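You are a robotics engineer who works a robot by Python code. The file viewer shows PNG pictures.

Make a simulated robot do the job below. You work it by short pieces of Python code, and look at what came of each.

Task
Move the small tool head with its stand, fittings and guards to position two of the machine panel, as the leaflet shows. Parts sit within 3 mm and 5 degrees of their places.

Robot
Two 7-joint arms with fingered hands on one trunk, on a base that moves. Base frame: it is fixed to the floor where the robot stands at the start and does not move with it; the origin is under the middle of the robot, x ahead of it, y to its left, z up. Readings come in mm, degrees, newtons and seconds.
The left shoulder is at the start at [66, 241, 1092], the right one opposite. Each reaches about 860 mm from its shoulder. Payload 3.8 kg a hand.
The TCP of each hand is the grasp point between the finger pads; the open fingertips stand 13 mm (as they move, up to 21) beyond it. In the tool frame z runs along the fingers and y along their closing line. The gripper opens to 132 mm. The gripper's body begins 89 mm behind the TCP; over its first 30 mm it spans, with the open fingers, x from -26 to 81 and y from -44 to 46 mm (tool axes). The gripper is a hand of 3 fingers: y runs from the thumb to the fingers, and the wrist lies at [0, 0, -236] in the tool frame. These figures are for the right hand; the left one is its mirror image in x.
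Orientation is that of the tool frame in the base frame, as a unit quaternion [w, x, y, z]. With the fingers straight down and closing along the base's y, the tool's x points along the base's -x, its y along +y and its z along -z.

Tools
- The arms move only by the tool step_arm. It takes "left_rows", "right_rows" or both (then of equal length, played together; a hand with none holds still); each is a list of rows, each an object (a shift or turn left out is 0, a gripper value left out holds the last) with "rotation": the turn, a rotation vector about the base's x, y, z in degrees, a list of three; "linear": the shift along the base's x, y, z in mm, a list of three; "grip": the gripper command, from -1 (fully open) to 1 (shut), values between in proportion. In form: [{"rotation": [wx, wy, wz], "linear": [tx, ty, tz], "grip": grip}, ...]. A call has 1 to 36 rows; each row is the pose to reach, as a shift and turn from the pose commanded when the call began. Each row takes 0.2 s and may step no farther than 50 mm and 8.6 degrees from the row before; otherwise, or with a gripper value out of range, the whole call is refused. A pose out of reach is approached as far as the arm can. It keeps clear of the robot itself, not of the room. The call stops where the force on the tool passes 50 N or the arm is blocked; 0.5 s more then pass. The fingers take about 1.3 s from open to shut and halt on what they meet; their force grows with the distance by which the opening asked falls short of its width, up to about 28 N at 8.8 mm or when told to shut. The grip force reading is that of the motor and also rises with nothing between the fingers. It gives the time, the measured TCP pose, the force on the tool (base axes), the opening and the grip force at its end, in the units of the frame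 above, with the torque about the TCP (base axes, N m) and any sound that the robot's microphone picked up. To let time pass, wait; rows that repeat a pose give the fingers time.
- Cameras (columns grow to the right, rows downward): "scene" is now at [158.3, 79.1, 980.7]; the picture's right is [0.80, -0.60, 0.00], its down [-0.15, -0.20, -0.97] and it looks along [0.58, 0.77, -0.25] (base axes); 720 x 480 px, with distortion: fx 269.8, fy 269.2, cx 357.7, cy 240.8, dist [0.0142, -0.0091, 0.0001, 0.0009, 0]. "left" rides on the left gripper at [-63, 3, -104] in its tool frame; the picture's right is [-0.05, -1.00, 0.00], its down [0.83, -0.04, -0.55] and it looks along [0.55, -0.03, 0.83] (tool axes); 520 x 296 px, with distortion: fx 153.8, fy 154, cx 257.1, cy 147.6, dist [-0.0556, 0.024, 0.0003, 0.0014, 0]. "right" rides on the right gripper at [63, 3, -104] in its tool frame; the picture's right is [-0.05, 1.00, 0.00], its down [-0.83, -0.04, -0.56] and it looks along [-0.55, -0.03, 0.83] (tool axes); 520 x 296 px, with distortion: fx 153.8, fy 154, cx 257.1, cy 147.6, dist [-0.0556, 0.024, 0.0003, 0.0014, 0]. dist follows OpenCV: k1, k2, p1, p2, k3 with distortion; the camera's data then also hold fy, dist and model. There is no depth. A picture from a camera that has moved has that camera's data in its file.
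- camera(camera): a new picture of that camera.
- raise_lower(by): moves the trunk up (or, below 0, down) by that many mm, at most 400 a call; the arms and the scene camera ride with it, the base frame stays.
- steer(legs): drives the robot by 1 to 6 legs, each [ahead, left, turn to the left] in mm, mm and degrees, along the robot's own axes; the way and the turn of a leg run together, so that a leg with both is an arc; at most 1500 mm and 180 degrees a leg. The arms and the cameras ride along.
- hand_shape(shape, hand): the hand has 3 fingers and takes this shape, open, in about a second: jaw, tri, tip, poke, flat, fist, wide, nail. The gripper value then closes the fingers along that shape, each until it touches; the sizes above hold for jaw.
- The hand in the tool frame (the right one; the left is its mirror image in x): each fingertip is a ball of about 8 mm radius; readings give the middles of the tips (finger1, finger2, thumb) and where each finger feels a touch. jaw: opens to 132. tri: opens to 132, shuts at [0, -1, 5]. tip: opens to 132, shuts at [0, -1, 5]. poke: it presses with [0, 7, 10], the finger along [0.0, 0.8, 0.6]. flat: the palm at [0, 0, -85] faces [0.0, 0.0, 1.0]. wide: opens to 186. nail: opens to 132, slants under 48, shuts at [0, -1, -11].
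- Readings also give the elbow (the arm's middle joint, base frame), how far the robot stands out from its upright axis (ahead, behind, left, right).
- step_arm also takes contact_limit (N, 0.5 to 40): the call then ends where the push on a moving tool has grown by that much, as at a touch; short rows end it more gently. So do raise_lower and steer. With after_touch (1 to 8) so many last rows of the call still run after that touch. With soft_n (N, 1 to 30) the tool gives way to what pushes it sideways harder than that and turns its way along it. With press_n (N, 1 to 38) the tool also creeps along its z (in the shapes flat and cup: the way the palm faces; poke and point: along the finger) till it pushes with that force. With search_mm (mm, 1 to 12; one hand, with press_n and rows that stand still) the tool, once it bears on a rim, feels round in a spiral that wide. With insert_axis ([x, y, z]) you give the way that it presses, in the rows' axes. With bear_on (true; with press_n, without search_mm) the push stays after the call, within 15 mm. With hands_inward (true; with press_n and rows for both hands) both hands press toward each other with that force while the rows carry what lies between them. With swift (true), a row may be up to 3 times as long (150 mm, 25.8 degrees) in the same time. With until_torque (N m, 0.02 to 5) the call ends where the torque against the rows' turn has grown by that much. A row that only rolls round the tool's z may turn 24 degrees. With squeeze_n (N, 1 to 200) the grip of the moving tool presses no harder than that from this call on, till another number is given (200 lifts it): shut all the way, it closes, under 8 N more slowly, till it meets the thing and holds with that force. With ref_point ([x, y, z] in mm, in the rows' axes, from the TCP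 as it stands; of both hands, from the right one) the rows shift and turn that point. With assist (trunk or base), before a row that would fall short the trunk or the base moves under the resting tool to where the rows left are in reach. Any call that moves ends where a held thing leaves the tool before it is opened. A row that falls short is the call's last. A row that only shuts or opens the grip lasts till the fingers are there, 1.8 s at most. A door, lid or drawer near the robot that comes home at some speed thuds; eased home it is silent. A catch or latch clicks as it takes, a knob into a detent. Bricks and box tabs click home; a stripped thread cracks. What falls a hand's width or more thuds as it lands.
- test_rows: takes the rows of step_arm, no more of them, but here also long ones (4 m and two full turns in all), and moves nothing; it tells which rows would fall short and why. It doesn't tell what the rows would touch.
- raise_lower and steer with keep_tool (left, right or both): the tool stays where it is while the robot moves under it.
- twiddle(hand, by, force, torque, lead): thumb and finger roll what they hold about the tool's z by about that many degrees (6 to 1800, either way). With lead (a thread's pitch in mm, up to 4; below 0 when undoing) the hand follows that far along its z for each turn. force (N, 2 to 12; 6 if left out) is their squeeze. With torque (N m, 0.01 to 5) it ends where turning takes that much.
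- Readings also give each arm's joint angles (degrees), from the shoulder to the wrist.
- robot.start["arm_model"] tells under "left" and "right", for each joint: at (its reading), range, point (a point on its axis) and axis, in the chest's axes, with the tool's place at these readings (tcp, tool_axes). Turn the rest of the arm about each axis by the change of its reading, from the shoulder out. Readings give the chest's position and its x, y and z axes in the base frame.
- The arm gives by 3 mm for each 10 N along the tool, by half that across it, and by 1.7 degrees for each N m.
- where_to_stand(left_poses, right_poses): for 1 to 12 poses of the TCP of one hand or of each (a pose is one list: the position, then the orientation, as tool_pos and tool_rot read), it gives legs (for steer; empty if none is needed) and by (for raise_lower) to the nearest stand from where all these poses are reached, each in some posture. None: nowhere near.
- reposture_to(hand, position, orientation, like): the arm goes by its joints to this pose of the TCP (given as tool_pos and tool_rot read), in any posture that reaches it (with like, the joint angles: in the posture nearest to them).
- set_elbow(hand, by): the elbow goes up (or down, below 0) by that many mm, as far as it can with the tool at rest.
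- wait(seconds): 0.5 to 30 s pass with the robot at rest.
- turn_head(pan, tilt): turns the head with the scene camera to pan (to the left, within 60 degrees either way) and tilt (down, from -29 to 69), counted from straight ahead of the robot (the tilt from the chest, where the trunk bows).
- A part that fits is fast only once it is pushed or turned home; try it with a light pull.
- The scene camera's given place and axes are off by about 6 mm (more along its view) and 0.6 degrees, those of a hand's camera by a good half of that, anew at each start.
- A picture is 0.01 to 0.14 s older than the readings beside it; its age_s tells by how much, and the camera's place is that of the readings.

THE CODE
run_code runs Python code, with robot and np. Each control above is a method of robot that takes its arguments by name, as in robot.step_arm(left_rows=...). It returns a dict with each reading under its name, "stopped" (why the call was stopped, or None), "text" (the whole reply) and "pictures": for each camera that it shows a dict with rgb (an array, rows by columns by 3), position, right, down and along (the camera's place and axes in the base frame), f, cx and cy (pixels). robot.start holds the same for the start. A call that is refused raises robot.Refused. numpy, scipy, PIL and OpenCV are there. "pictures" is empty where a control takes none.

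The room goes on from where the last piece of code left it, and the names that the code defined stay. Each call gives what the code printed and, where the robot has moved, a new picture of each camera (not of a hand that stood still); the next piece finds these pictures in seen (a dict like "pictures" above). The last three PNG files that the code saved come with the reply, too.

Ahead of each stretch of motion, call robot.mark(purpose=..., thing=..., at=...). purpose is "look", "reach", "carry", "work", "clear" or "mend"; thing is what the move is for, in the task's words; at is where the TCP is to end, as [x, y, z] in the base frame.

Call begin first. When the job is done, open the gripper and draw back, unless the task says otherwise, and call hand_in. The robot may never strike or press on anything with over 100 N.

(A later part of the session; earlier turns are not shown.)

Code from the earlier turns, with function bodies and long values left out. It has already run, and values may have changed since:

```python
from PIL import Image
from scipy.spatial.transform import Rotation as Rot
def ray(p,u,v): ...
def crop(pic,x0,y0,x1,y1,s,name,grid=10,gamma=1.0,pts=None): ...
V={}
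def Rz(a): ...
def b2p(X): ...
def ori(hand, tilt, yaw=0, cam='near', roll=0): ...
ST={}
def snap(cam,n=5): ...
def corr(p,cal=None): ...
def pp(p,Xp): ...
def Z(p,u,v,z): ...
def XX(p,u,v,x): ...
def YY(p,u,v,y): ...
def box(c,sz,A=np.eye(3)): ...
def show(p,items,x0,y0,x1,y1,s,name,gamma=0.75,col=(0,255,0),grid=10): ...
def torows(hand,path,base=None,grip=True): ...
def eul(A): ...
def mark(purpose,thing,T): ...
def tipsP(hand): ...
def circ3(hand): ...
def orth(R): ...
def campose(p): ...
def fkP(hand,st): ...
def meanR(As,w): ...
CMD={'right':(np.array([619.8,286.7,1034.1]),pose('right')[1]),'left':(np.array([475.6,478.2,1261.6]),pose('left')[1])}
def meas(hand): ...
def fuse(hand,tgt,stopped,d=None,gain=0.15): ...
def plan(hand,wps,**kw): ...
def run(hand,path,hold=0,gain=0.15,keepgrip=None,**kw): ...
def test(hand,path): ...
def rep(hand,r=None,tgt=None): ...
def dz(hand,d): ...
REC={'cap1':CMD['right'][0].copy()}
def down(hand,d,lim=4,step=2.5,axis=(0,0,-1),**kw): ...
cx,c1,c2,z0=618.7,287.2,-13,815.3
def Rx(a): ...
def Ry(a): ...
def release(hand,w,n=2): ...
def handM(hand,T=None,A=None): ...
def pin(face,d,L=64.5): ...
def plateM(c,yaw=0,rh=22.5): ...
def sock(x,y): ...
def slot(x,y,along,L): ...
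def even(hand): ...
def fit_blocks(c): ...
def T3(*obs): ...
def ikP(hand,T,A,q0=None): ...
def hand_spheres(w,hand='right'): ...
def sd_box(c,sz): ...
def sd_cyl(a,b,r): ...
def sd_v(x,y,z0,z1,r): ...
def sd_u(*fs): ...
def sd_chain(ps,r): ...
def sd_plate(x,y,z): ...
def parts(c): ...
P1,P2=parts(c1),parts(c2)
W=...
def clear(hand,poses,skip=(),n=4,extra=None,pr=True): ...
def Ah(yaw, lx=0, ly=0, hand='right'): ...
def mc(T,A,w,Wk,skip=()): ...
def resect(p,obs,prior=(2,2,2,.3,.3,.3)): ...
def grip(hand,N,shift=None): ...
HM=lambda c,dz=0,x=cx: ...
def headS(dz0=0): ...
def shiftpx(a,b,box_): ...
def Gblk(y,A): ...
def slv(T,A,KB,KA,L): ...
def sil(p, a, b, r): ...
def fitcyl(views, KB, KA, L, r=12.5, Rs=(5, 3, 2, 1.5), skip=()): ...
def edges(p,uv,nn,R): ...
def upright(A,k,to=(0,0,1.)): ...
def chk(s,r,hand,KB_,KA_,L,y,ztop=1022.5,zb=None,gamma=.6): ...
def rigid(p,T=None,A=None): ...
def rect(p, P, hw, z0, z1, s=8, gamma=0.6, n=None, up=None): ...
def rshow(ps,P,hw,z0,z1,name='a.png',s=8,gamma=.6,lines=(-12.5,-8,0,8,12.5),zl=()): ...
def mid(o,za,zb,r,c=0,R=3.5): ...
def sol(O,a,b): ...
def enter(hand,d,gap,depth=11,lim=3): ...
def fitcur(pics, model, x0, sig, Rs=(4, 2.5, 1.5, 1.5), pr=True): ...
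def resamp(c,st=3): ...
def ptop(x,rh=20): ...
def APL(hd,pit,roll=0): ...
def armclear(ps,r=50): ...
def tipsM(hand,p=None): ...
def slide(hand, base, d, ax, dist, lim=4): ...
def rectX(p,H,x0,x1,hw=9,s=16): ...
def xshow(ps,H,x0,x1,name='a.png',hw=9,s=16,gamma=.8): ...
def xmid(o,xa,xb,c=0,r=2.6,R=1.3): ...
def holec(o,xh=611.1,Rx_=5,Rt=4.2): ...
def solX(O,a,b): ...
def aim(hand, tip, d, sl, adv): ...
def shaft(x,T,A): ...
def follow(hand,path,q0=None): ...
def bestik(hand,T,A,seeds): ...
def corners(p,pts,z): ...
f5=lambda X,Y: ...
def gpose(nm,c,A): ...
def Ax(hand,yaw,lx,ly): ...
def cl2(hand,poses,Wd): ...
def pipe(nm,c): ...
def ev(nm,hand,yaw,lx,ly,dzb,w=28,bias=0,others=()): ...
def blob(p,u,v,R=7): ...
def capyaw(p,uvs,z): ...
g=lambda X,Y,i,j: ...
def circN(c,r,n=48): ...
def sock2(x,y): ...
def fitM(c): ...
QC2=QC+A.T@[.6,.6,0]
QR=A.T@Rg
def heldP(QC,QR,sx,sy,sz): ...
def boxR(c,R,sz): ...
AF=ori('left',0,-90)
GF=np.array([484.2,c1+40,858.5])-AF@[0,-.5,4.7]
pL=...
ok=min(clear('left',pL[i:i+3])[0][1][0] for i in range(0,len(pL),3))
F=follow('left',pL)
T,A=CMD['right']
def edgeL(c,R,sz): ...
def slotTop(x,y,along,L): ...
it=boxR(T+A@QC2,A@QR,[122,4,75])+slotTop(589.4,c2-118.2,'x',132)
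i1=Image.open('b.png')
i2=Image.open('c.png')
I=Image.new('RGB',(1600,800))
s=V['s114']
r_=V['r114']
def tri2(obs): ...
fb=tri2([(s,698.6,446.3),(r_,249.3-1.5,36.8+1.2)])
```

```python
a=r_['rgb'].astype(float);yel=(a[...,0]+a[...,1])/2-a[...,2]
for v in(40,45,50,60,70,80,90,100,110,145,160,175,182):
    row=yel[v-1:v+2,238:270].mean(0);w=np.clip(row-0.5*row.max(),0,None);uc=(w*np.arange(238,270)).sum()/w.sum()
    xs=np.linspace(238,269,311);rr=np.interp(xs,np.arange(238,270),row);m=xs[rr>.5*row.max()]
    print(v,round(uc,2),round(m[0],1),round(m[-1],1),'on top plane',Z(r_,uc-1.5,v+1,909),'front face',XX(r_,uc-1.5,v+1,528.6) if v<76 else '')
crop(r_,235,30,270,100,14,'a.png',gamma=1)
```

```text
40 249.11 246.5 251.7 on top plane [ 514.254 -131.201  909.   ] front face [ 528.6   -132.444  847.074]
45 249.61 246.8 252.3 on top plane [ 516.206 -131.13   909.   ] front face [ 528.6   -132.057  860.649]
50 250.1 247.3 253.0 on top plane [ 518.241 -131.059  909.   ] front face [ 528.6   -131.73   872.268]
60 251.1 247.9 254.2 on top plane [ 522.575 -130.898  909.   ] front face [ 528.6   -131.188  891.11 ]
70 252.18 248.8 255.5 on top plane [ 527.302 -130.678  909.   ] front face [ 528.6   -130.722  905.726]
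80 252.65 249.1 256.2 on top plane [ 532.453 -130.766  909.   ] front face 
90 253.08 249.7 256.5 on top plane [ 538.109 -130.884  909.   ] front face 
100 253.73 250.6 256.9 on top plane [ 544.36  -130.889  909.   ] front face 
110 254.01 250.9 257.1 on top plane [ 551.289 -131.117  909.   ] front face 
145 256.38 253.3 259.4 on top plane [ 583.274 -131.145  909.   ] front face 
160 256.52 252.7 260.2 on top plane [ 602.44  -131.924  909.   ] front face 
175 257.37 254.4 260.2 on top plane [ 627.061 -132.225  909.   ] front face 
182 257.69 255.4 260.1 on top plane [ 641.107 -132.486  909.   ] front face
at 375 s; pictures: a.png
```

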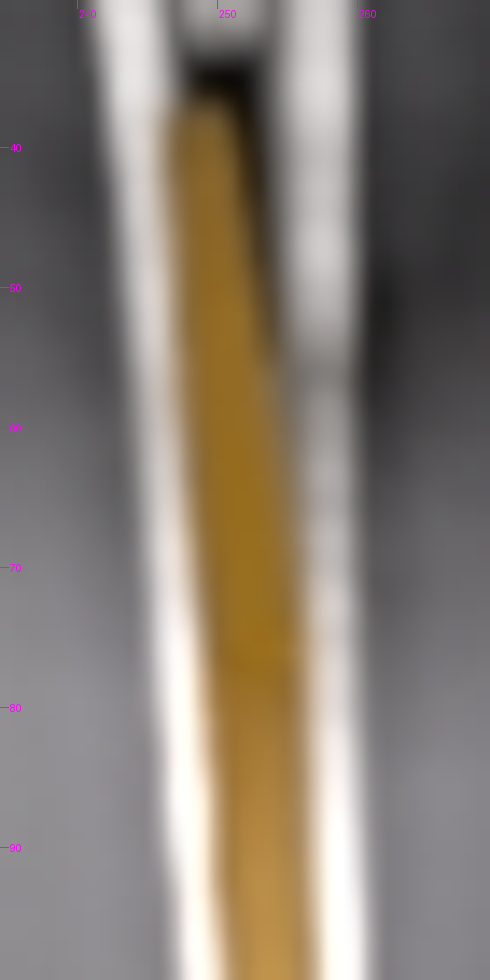

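```python
import inspect
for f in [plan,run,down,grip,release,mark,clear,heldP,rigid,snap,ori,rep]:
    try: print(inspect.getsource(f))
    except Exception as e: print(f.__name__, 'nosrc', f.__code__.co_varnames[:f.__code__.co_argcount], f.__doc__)
print(CMD['right'])
p=rigid(V['r114'])
from PIL import Image
im=Image.fromarray(V['r114']['rgb']).resize((1560,888),Image.LANCZOS); im.save('a.png')
im=Image.fromarray(V['s114']['rgb']).resize((1440,960),Image.LANCZOS); im.save('b.png')
print(P2['guardR'], P2['guardL'], P2['guardF'])
```

```text
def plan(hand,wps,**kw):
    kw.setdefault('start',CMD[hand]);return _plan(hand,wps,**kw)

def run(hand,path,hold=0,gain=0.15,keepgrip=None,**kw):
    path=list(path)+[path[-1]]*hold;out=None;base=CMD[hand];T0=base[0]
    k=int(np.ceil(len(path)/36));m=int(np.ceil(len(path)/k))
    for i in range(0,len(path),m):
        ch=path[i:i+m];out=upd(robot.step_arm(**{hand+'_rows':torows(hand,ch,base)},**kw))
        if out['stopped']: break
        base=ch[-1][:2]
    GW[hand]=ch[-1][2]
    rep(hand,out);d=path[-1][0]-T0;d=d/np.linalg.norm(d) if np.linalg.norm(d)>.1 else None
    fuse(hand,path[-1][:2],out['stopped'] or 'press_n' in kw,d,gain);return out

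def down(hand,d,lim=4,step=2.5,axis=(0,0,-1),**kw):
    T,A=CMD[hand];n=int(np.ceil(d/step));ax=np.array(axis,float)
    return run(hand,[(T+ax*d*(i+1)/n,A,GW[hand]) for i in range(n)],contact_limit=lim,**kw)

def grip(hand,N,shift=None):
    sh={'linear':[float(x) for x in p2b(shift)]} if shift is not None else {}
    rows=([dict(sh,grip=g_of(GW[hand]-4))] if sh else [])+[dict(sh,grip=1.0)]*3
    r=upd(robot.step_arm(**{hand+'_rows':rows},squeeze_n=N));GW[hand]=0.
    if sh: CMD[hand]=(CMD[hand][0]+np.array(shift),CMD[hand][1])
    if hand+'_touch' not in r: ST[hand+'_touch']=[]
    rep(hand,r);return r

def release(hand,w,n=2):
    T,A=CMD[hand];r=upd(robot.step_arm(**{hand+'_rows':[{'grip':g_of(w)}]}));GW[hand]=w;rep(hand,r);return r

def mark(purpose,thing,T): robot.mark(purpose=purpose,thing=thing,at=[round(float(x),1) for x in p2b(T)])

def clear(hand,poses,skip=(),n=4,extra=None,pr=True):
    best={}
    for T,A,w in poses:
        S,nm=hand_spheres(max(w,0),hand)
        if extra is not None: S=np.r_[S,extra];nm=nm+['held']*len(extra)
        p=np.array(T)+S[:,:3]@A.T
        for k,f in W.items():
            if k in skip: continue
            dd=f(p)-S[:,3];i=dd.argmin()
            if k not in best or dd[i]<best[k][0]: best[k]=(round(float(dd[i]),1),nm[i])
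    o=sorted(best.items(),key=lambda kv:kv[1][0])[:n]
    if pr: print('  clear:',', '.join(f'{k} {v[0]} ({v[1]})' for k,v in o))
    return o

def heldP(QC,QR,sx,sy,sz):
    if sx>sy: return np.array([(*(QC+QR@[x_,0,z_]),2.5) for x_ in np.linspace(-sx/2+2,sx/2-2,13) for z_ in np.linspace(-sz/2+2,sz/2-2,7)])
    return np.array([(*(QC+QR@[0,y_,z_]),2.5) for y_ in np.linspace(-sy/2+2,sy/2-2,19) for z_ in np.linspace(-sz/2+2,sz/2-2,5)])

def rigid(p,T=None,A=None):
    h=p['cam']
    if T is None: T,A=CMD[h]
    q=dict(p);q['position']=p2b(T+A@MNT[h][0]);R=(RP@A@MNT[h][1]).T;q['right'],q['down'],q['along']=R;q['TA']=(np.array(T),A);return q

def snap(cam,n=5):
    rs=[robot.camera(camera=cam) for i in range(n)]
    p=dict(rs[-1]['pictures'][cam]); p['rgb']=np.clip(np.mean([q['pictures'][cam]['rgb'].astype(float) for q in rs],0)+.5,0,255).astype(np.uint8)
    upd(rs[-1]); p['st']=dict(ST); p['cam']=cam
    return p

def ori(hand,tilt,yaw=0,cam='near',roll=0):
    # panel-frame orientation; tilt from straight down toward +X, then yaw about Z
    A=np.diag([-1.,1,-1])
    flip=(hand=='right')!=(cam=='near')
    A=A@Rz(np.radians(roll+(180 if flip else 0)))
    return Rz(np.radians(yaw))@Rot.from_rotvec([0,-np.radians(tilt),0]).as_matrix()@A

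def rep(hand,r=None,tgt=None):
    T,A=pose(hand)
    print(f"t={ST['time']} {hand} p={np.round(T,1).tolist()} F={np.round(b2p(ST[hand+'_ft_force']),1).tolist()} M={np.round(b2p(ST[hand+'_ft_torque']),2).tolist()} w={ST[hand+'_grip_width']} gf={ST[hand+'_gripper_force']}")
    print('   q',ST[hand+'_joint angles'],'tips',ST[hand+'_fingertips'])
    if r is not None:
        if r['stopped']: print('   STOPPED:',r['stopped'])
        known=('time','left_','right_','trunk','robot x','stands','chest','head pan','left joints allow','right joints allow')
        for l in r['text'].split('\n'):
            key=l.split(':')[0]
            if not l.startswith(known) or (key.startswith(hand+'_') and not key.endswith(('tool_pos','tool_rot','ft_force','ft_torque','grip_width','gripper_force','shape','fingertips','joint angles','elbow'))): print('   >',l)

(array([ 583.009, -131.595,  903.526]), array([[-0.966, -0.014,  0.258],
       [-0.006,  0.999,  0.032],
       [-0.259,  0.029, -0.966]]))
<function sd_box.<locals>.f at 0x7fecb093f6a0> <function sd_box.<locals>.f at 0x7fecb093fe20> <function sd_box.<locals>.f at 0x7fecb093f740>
at 375 s; pictures: a.png, b.png
```

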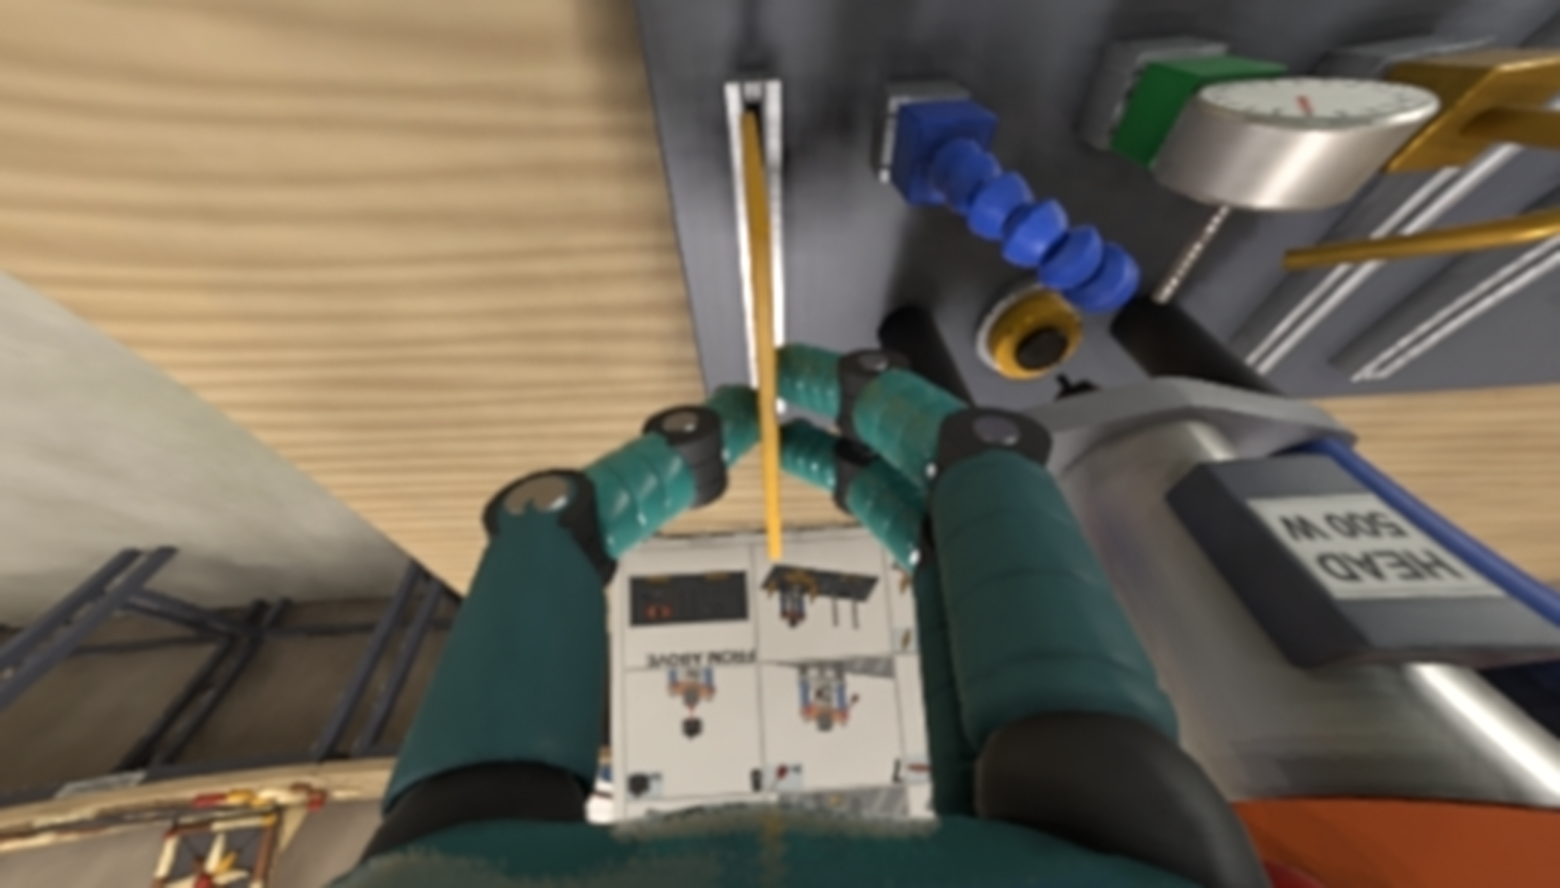

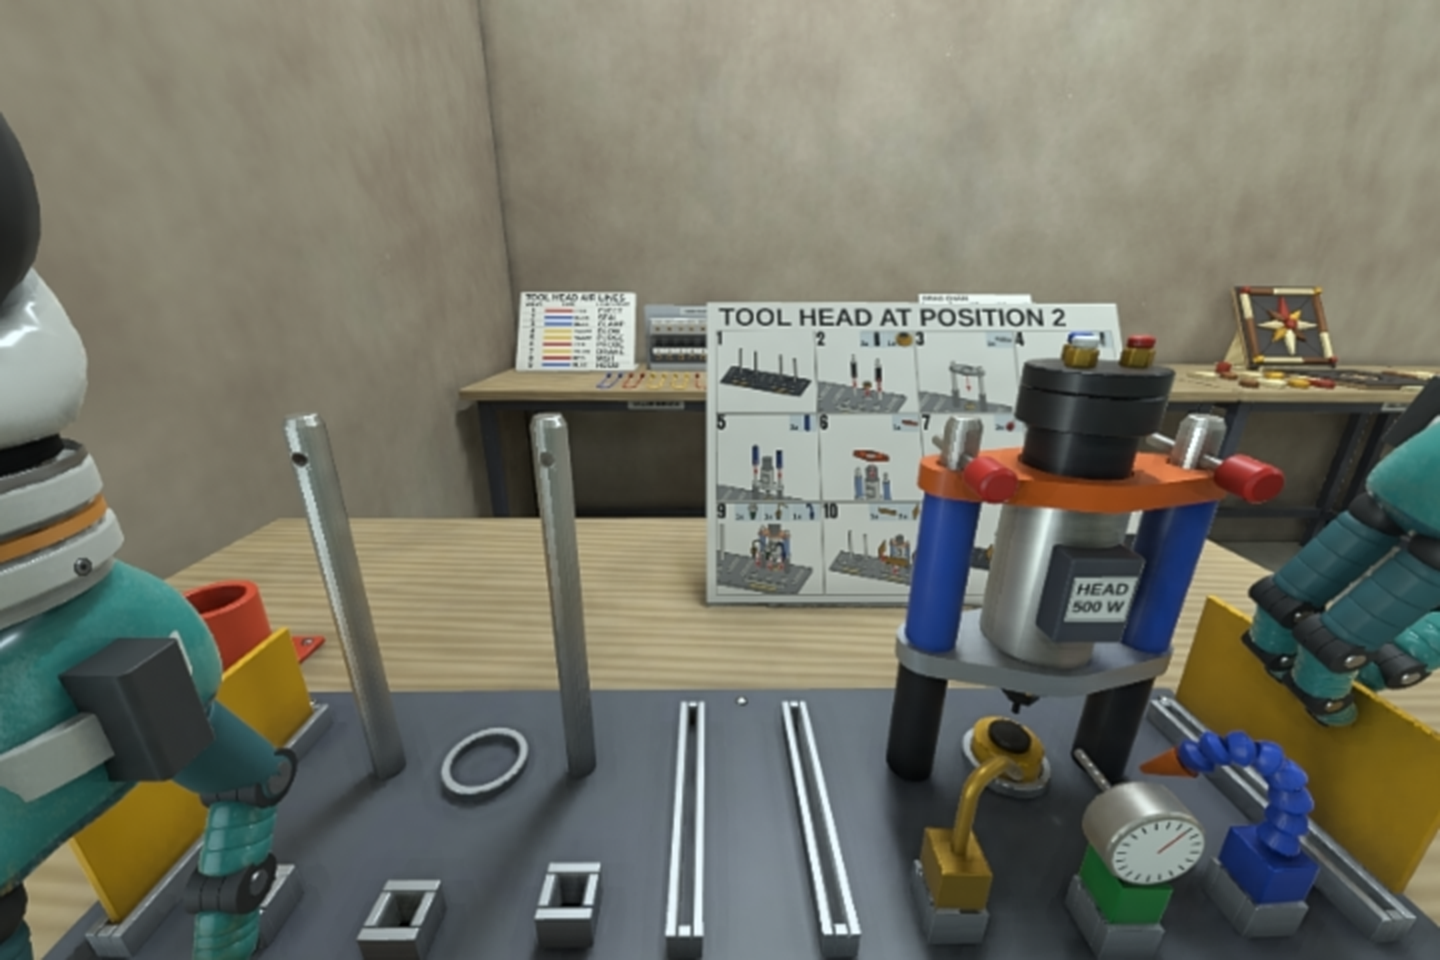

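```python
T,A=CMD['right']
Bm=np.array([589.4,-133.3,837.3])
dR=Rz(np.radians(0.8))@Rx(1.5)
A1=dR@A; T1=Bm+dR@(T-Bm)+np.array([0,2.2,-4.5])
print(T1, np.round(A1,3))
clear('right',[(T1,A1,4),(T1-[0,0,14],A1,4),(T1-[0,0,14],A1,18)],n=5)
mark('carry','right guard',T1-np.array([0,0,14]))
path=[(T+(T1-T)*s, Rot.from_rotvec(Rot.from_matrix(dR).as_rotvec()*s).as_matrix()@A,0.) for s in (0.5,1.0)]
print(torows('right',path,CMD['right']))
r=run('right',path,hold=0,contact_limit=3)
V['r115']=snap('right');V['s115']=snap('scene')
crop(V['r115'],200,10,320,200,6,'a.png') if False else None
Image.fromarray(V['r115']['rgb'][10:200,200:320]).resize((720,1140),Image.BICUBIC).save('a.png')
Image.fromarray(V['s115']['rgb'][280:480,540:720]).resize((1080,1200),Image.BICUBIC).save('b.png')
```

```text
[ 583.01  -131.219  899.048] [[-0.966 -0.028  0.258]
 [-0.013  0.998  0.06 ]
 [-0.259  0.055 -0.964]]
  clear: grey 13.9 (finger1), hose 15.6 (finger1), blueR 16.4 (finger1), pinR 16.8 (body), blackR 19.7 (finger0)
[{'linear': [-0.08, 0.17, -2.24], 'rotation': [0.682, 0.312, 0.4], 'grip': 1.0}, {'linear': [-0.15, 0.34, -4.48], 'rotation': [1.364, 0.624, 0.8], 'grip': 1.0}]
t=376.1 right p=[583.8, -132.8, 900.3] F=[-0.3, -0.9, -0.9] M=[-0.01, -0.04, 0.01] w=1.1 gf=20.2
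   q [62.1, 83.9, -63.7, 124.3, 73.8, -66.6, -32.1] tips [[11.5, 7.0, 4.9], [-11.3, 6.8, 4.9], [0.6, -8.5, 2.2]]
   > right_touch: [[12.3, 2.6, 4.3], [-10.0, 1.9, 4.3], [0.0, -2.5, 3.8]]
   meas [ 583.08  -132.437  899.727] dev [ 0.07  -1.219  0.678] rot [ 0.232 -0.083 -0.33 ] cmd [ 583.02  -131.401  899.15 ]
at 376 s; pictures: scene, right, a.png, b.png
```

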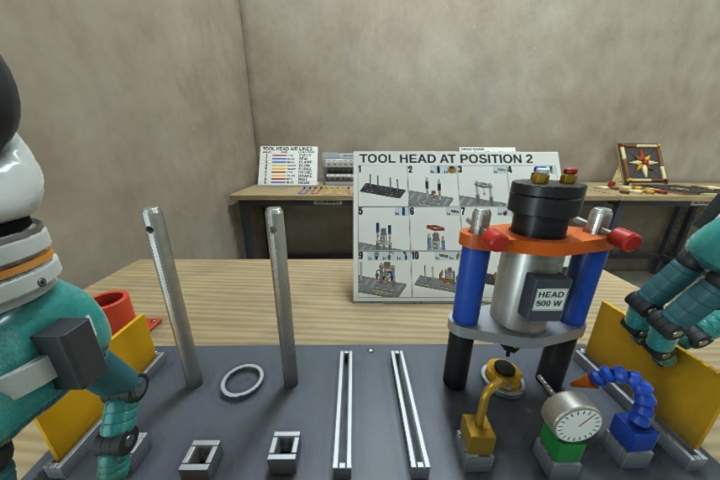

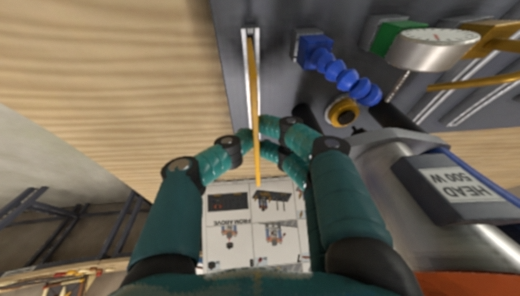

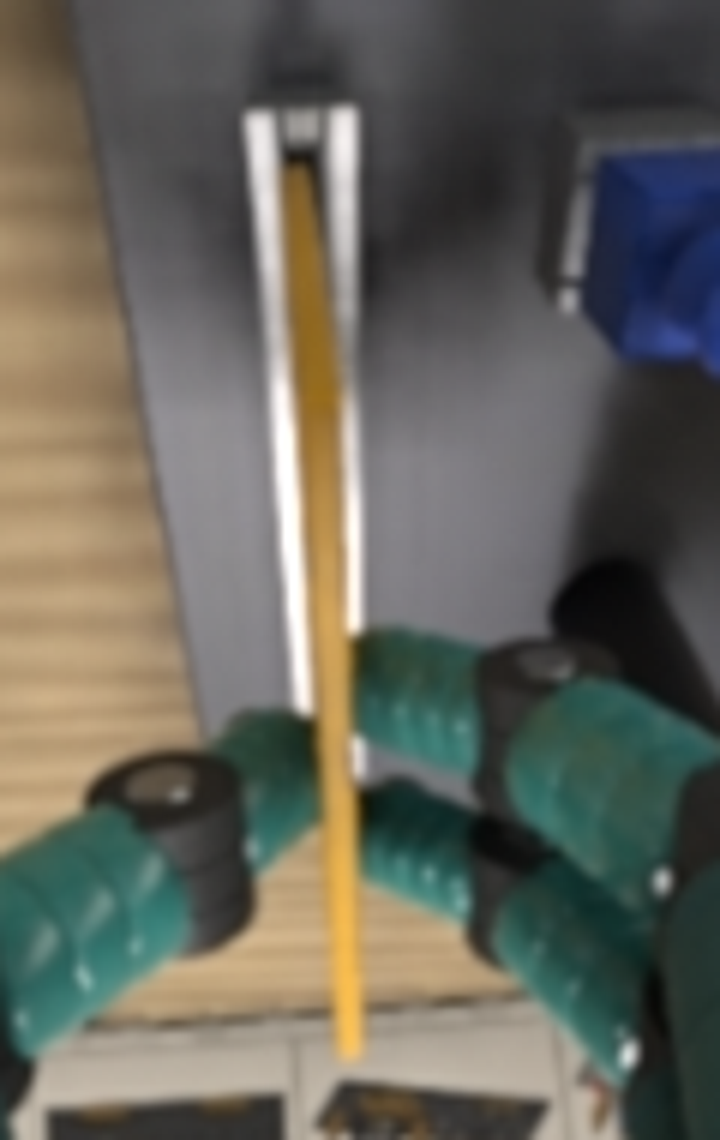

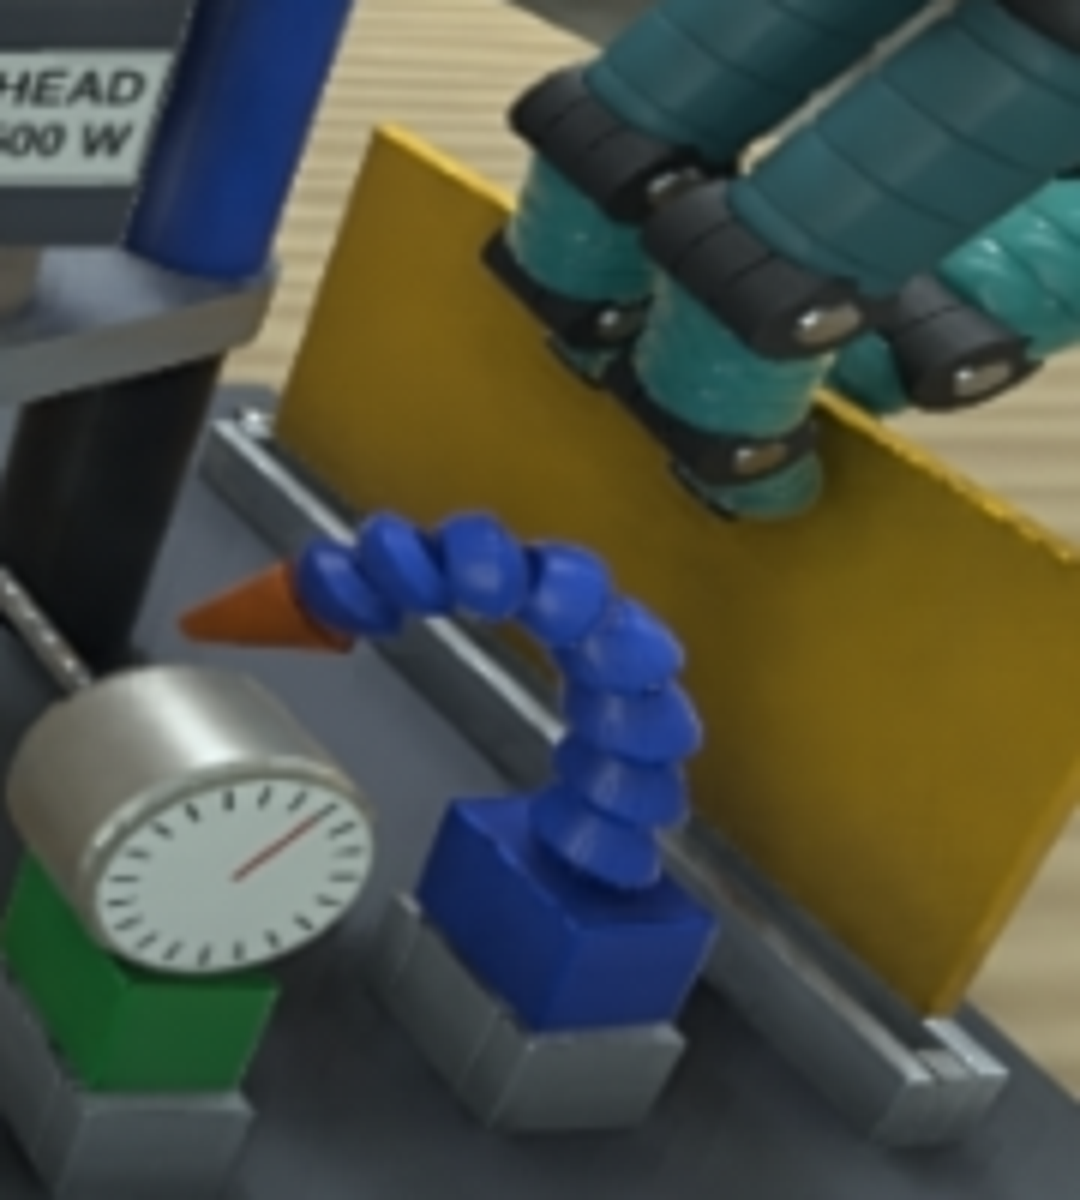

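```python
p=rigid(V['r115'])
def uv(x,y): return (200+(x+.5)/6-.5,10+(y+.5)/6-.5)
print('slot front L,R',Z(p,*uv(246,105),829),Z(p,*uv(358,105),829))
print('slot far L,R',Z(p,*uv(294,712),829),Z(p,*uv(363,712),829))
print('guard front bottom',Z(p,*uv(297,165),833))
print('guard front top',XX(p,*uv(322,410),528.6))
print('guard far top',XX(p,*uv(350,1058),649.7))
s=V['s115']
def uv2(x,y): return (540+(x+.5)/6-.5,280+(y+.5)/6-.5)
print(tri2([(p,*uv(297,165)),(s,*uv2(940,1015))]))
print(tri2([(p,*uv(350,1058)),(s,*uv2(385,128))]))
print(Z(s,*uv2(278,440),833), Z(s,*uv2(212,423),829), Z(s,*uv2(258,408),829), Z(s,*uv2(912,1082),829), Z(s,*uv2(1005,1070),829), Z(s,*uv2(930,1015),833))
```

```text
slot front L,R [ 521.772 -136.402  829.   ] [ 522.349 -121.159  829.   ]
slot far L,R [ 630.993 -136.612  829.   ] [ 632.27  -121.333  829.   ]
guard front bottom [ 528.121 -129.961  833.   ]
guard front top [ 528.6   -130.386  909.805]
guard far top [ 649.7   -129.951  903.646]
(array([ 527.646, -129.981,  835.652]), [array([0. , 0.1]), array([0.1, 0.1])])
(array([ 647.085, -130.052,  905.619]), [array([-0. ,  0.5]), array([0. , 0.5])])
[ 645.082 -128.464  833.   ] [ 654.569 -123.121  829.   ] [ 659.008 -136.559  829.   ] [ 523.159 -123.476  829.   ] [ 523.815 -138.781  829.   ] [ 529.491 -131.689  833.   ]
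at 376 s; pictures: none, as the robot has not moved
```

```python
T,A=CMD['right']
mark('carry','right guard',T+np.array([0,1,-15]))
path=[(T+np.array([0,1.0,-1.5]),A,0.)]+[(T+np.array([0,1.0,-1.5-2.5*i]),A,0.) for i in range(1,8)]
r=run('right',path,contact_limit=3)
V['r116']=snap('right');V['s116']=snap('scene')
Image.fromarray(V['r116']['rgb'][10:200,200:320]).resize((720,1140),Image.BICUBIC).save('a.png')
Image.fromarray(V['s116']['rgb'][280:480,540:720]).resize((1080,1200),Image.BICUBIC).save('b.png')
```

```text
t=378.4 right p=[583.5, -131.3, 884.5] F=[-0.2, -0.4, 0.3] M=[-0.03, 0.0, 0.04] w=1.6 gf=19.9
   q [60.6, 82.5, -64.5, 123.7, 71.2, -65.5, -31.4] tips [[12.1, 6.7, 3.8], [-11.3, 6.8, 4.9], [0.6, -8.5, 2.2]]
   STOPPED: stopped in row 8 (right hand): the force on the tool changed by as much as was asked; the commanded pose now lies on the row's line, as far along as the tool got
   > right_touch: [[12.4, 1.9, 4.2], [-12.3, 2.3, 4.3], [-0.2, -2.7, 4.6]]
   > stopped in row 8 (right hand): the force on the tool changed by as much as was asked; the commanded pose now lies on the row's line, as far along as the tool got
   meas [ 583.6   -130.546  884.224] dev [ 0.58  -0.144  4.074] rot [ 0.169  0.025 -0.206] cmd [ 583.252 -130.588  884.222]
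at 378 s; pictures: scene, right, a.png, b.png
```

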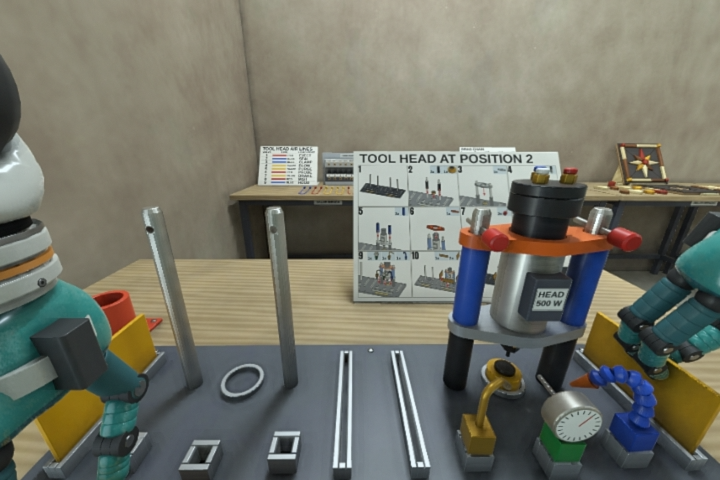

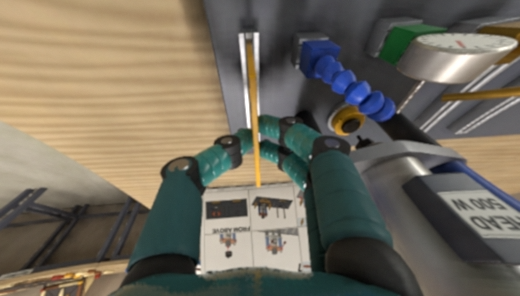

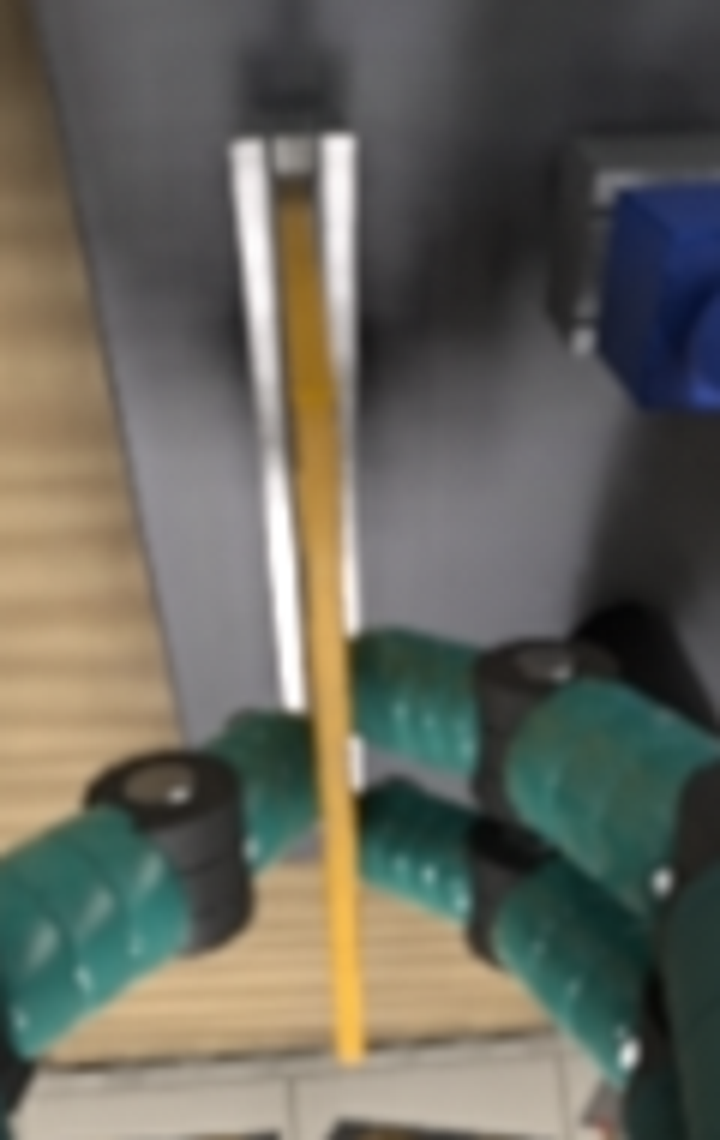

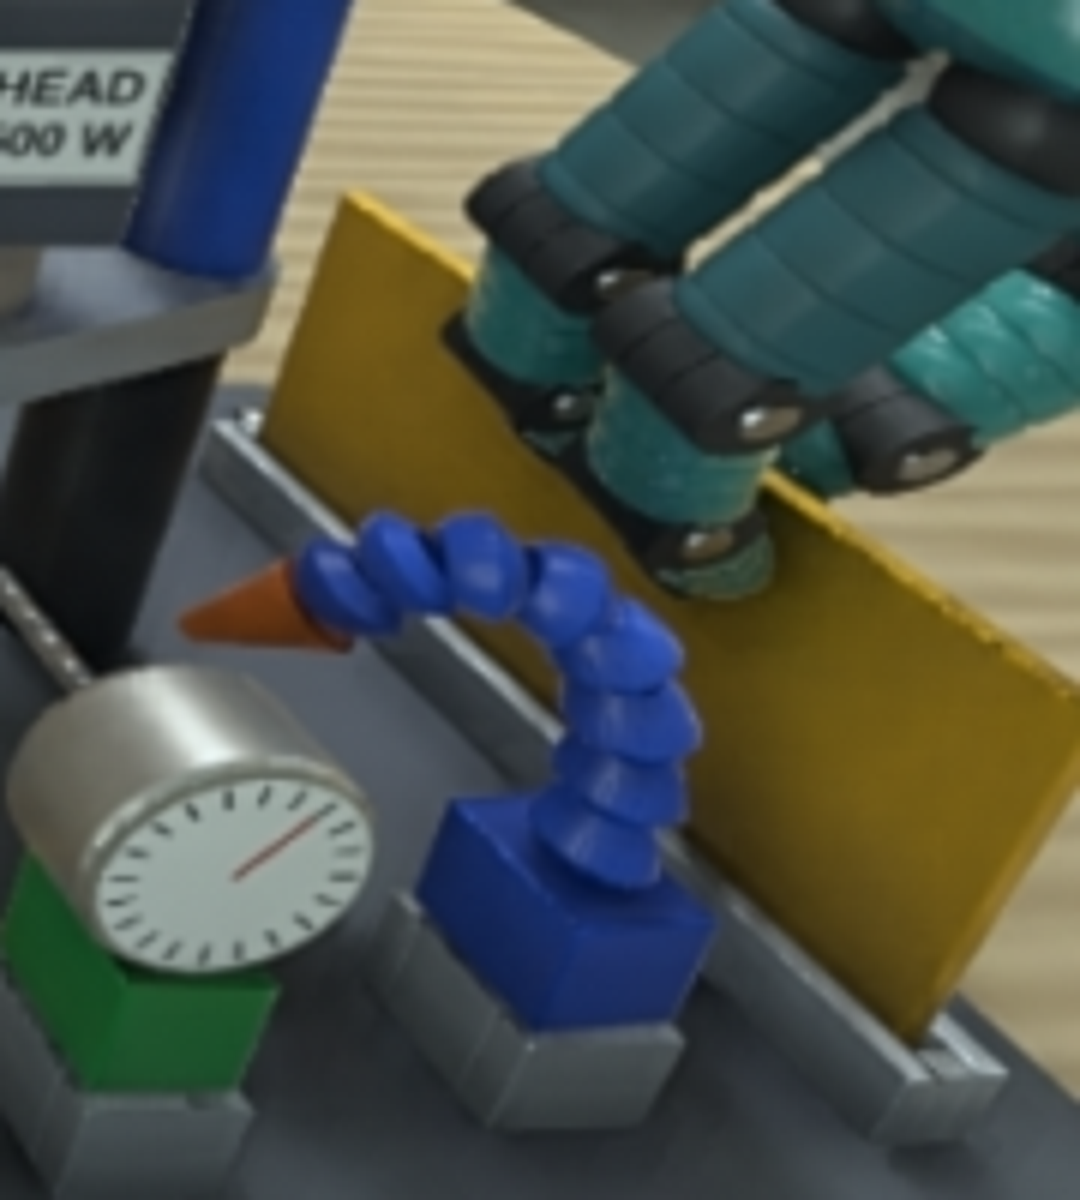

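```python
p=rigid(V['r116']);s=V['s116']
print(tri2([(p,*uv(351,1062)),(s,*uv2(352,193))]))
print(tri2([(p,*uv(317,400)),(s,*uv2(1085,703))]))
print(YY(s,*uv2(352,193),-131.2),YY(s,*uv2(1078,692),-131.2))
W['guardR']=P2['guardR']
T,A=CMD['right']
print(ST['right_elbow'], b2p(ST['right_elbow']))
wps=[(T+np.array([0,-1,20]),A,16,8),(T+np.array([-8,-25,50]),A,16,20),(np.array([500,-215,975.]),A,40,0)]
path=plan('right',wps,w0=16)
print(len(path)); clear('right',path,n=6); 
for q in path: print(np.round(q[0],1),q[2]); 
follow('right',path); test('right',path)
```

```text
(array([ 648.231, -129.169,  890.573]), [array([-0. ,  0.1]), array([-0. ,  0.1])])
(array([ 530.624, -129.588,  890.443]), [array([0.4, 1.4]), array([0.9, 0.9])])
[ 650.191 -131.2    889.412] [ 533.263 -131.2    890.31 ]
[458.5, -197.3, 1184.2] [ 337.329 -367.911 1184.2  ]
8
  clear: guardR 5.5 (thumb0), grey 15.0 (finger0), blueR 16.3 (finger1), pinR 16.9 (body), hose 19.3 (finger1), post2R 20.8 (finger1)
[ 583.3 -131.   892.5] 16.0
[ 582.3 -134.5  907.6] 16.0
[ 576.9 -149.1  925.7] 16.0
[ 557.  -170.   944.1] 21.816598058093277
[ 533.1 -188.9  957.1] 29.4423067236507
[ 515.6 -202.7  966.5] 35.01477275938255
[ 504.6 -211.4  972.5] 38.53398648694643
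[ 500. -215.  975.] 40.0
8 rows: every row is in reach
at 378 s; pictures: scene
```

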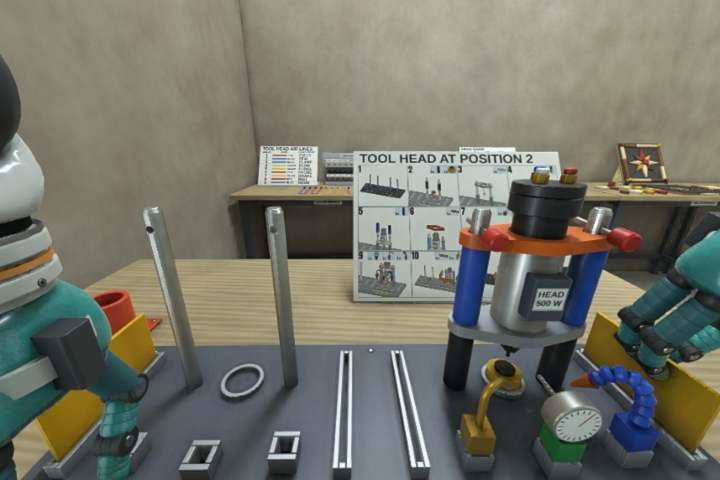

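```python
mark('clear','right guard',np.array([500,-215,975.]))
release('right',16)
T,A=CMD['right']
wps=[(T+np.array([0,-1,22]),A,16,8),(T+np.array([-8,-25,52]),A,16,20),(np.array([490,-225,975.]),A,60,0)]
path=plan('right',wps,w0=16)
clear('right',path,n=4)
r=run('right',path)
V['r117']=snap('right');V['s117']=snap('scene');V['l117']=snap('left')
Image.fromarray(V['r117']['rgb']).resize((1560,888),Image.BICUBIC).save('a.png')
Image.fromarray(V['l117']['rgb']).resize((1560,888),Image.BICUBIC).save('b.png')
```

```text
t=379.5 right p=[583.7, -131.4, 884.3] F=[0.0, 0.3, 0.4] M=[-0.01, 0.02, 0.01] w=16.7 gf=0.0
   q [60.6, 82.5, -64.5, 123.7, 71.2, -65.5, -31.4] tips [[12.3, 15.1, 5.5], [-12.1, 15.4, 4.7], [-0.1, -15.8, 4.8]]
   > right_mean force: [-0.09, -0.08, 0.76]
  clear: guardR 5.4 (thumb0), grey 14.8 (finger0), blueR 16.2 (finger1), pinR 17.0 (body)
t=381.7 right p=[491.0, -225.7, 976.4] F=[0.1, -0.5, -0.3] M=[0.06, -0.03, -0.01] w=59.6 gf=0.0
   q [57.5, 117.9, -60.7, 135.8, 94.8, -53.4, -52.5] tips [[12.2, 37.8, 5.1], [-11.6, 37.9, 5.5], [0.0, -38.4, 4.0]]
   meas [ 490.524 -225.138  975.285] dev [ 0.524 -0.138  0.285] rot [ 0.161  0.041 -0.106] cmd [ 490.079 -225.021  975.043]
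at 382 s; pictures: scene, right, a.png, b.png
```

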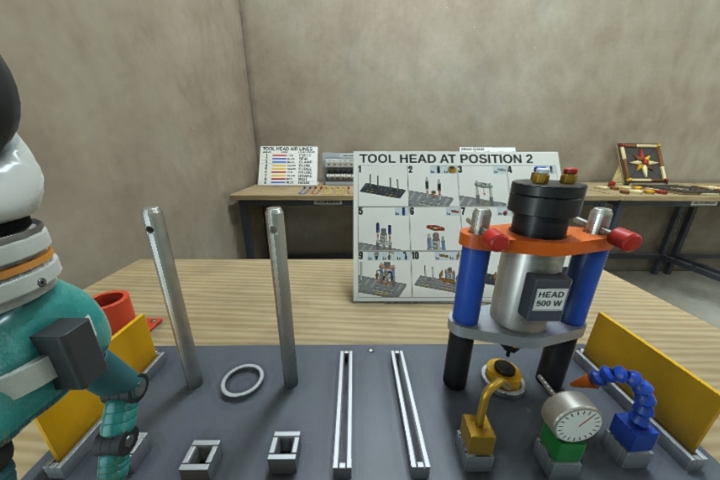

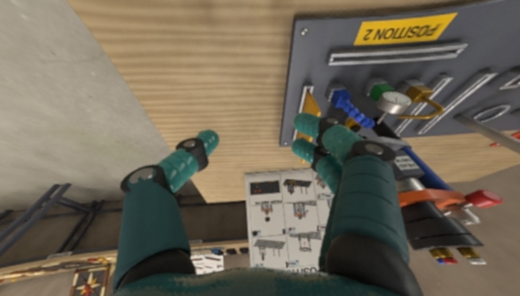

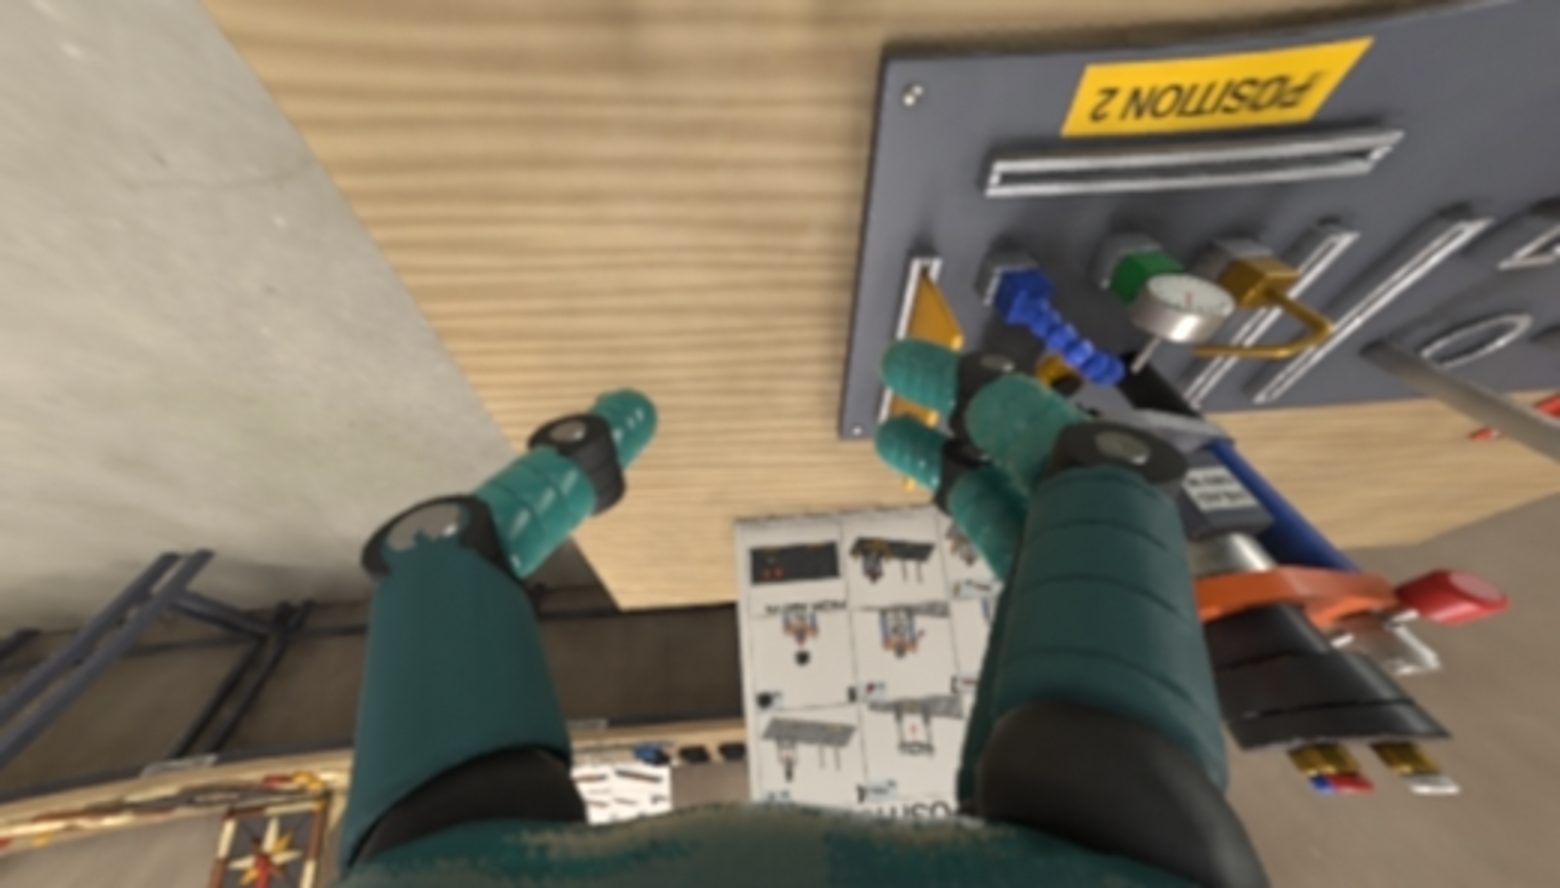

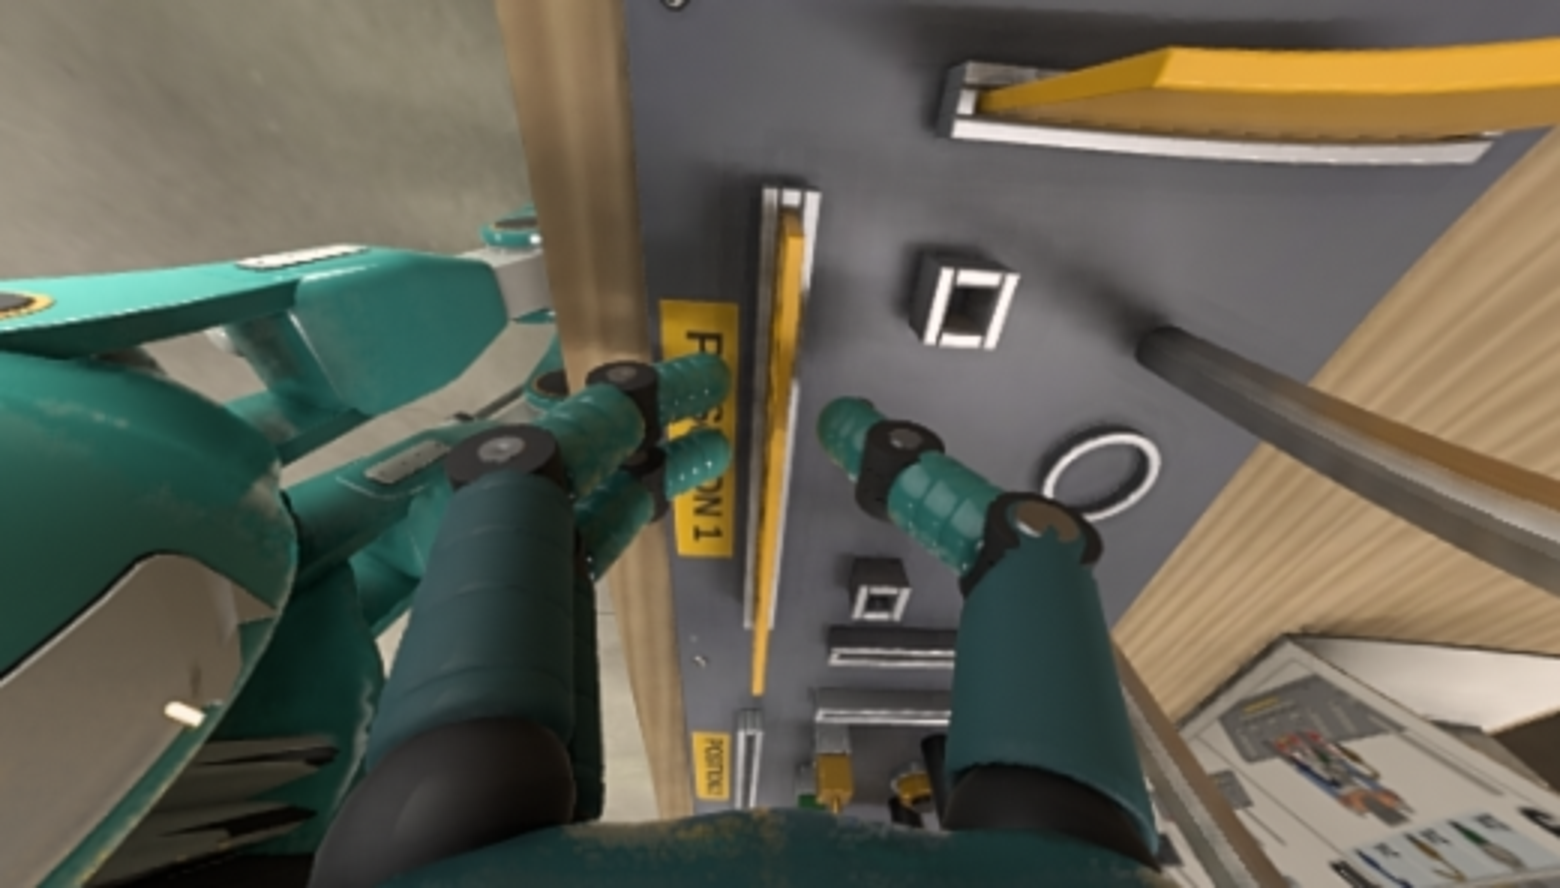

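```python
mark('reach','front guard',CMD['left'][0])
r=grip('left',22)
V['l118']=snap('left')
Image.fromarray(V['l118']['rgb'][50:280,200:320]).resize((600,1150),Image.BICUBIC).save('a.png')
print(CMD['left'])
```

```text
t=383.6 left p=[483.9, 327.1, 863.6] F=[-0.3, 0.0, -0.4] M=[-0.05, 0.01, 0.0] w=0.8 gf=21.8
   q [108.9, 58.3, -119.3, 131.4, -98.9, 51.0, 92.9] tips [[-12.3, 6.9, 5.0], [12.2, 6.8, 5.2], [0.4, -8.8, 2.7]]
   > left_mean force: [-0.04, 0.08, 0.25]
   > left_touch: [[-11.2, 1.0, 3.5], [12.1, 1.2, 5.6], [-0.1, -2.7, 4.0]]
(array([483.777, 327.526, 863.021]), array([[ 0., -1.,  0.],
       [-1., -0., -0.],
       [ 0., -0., -1.]]))
at 384 s; pictures: scene, left, a.png
```

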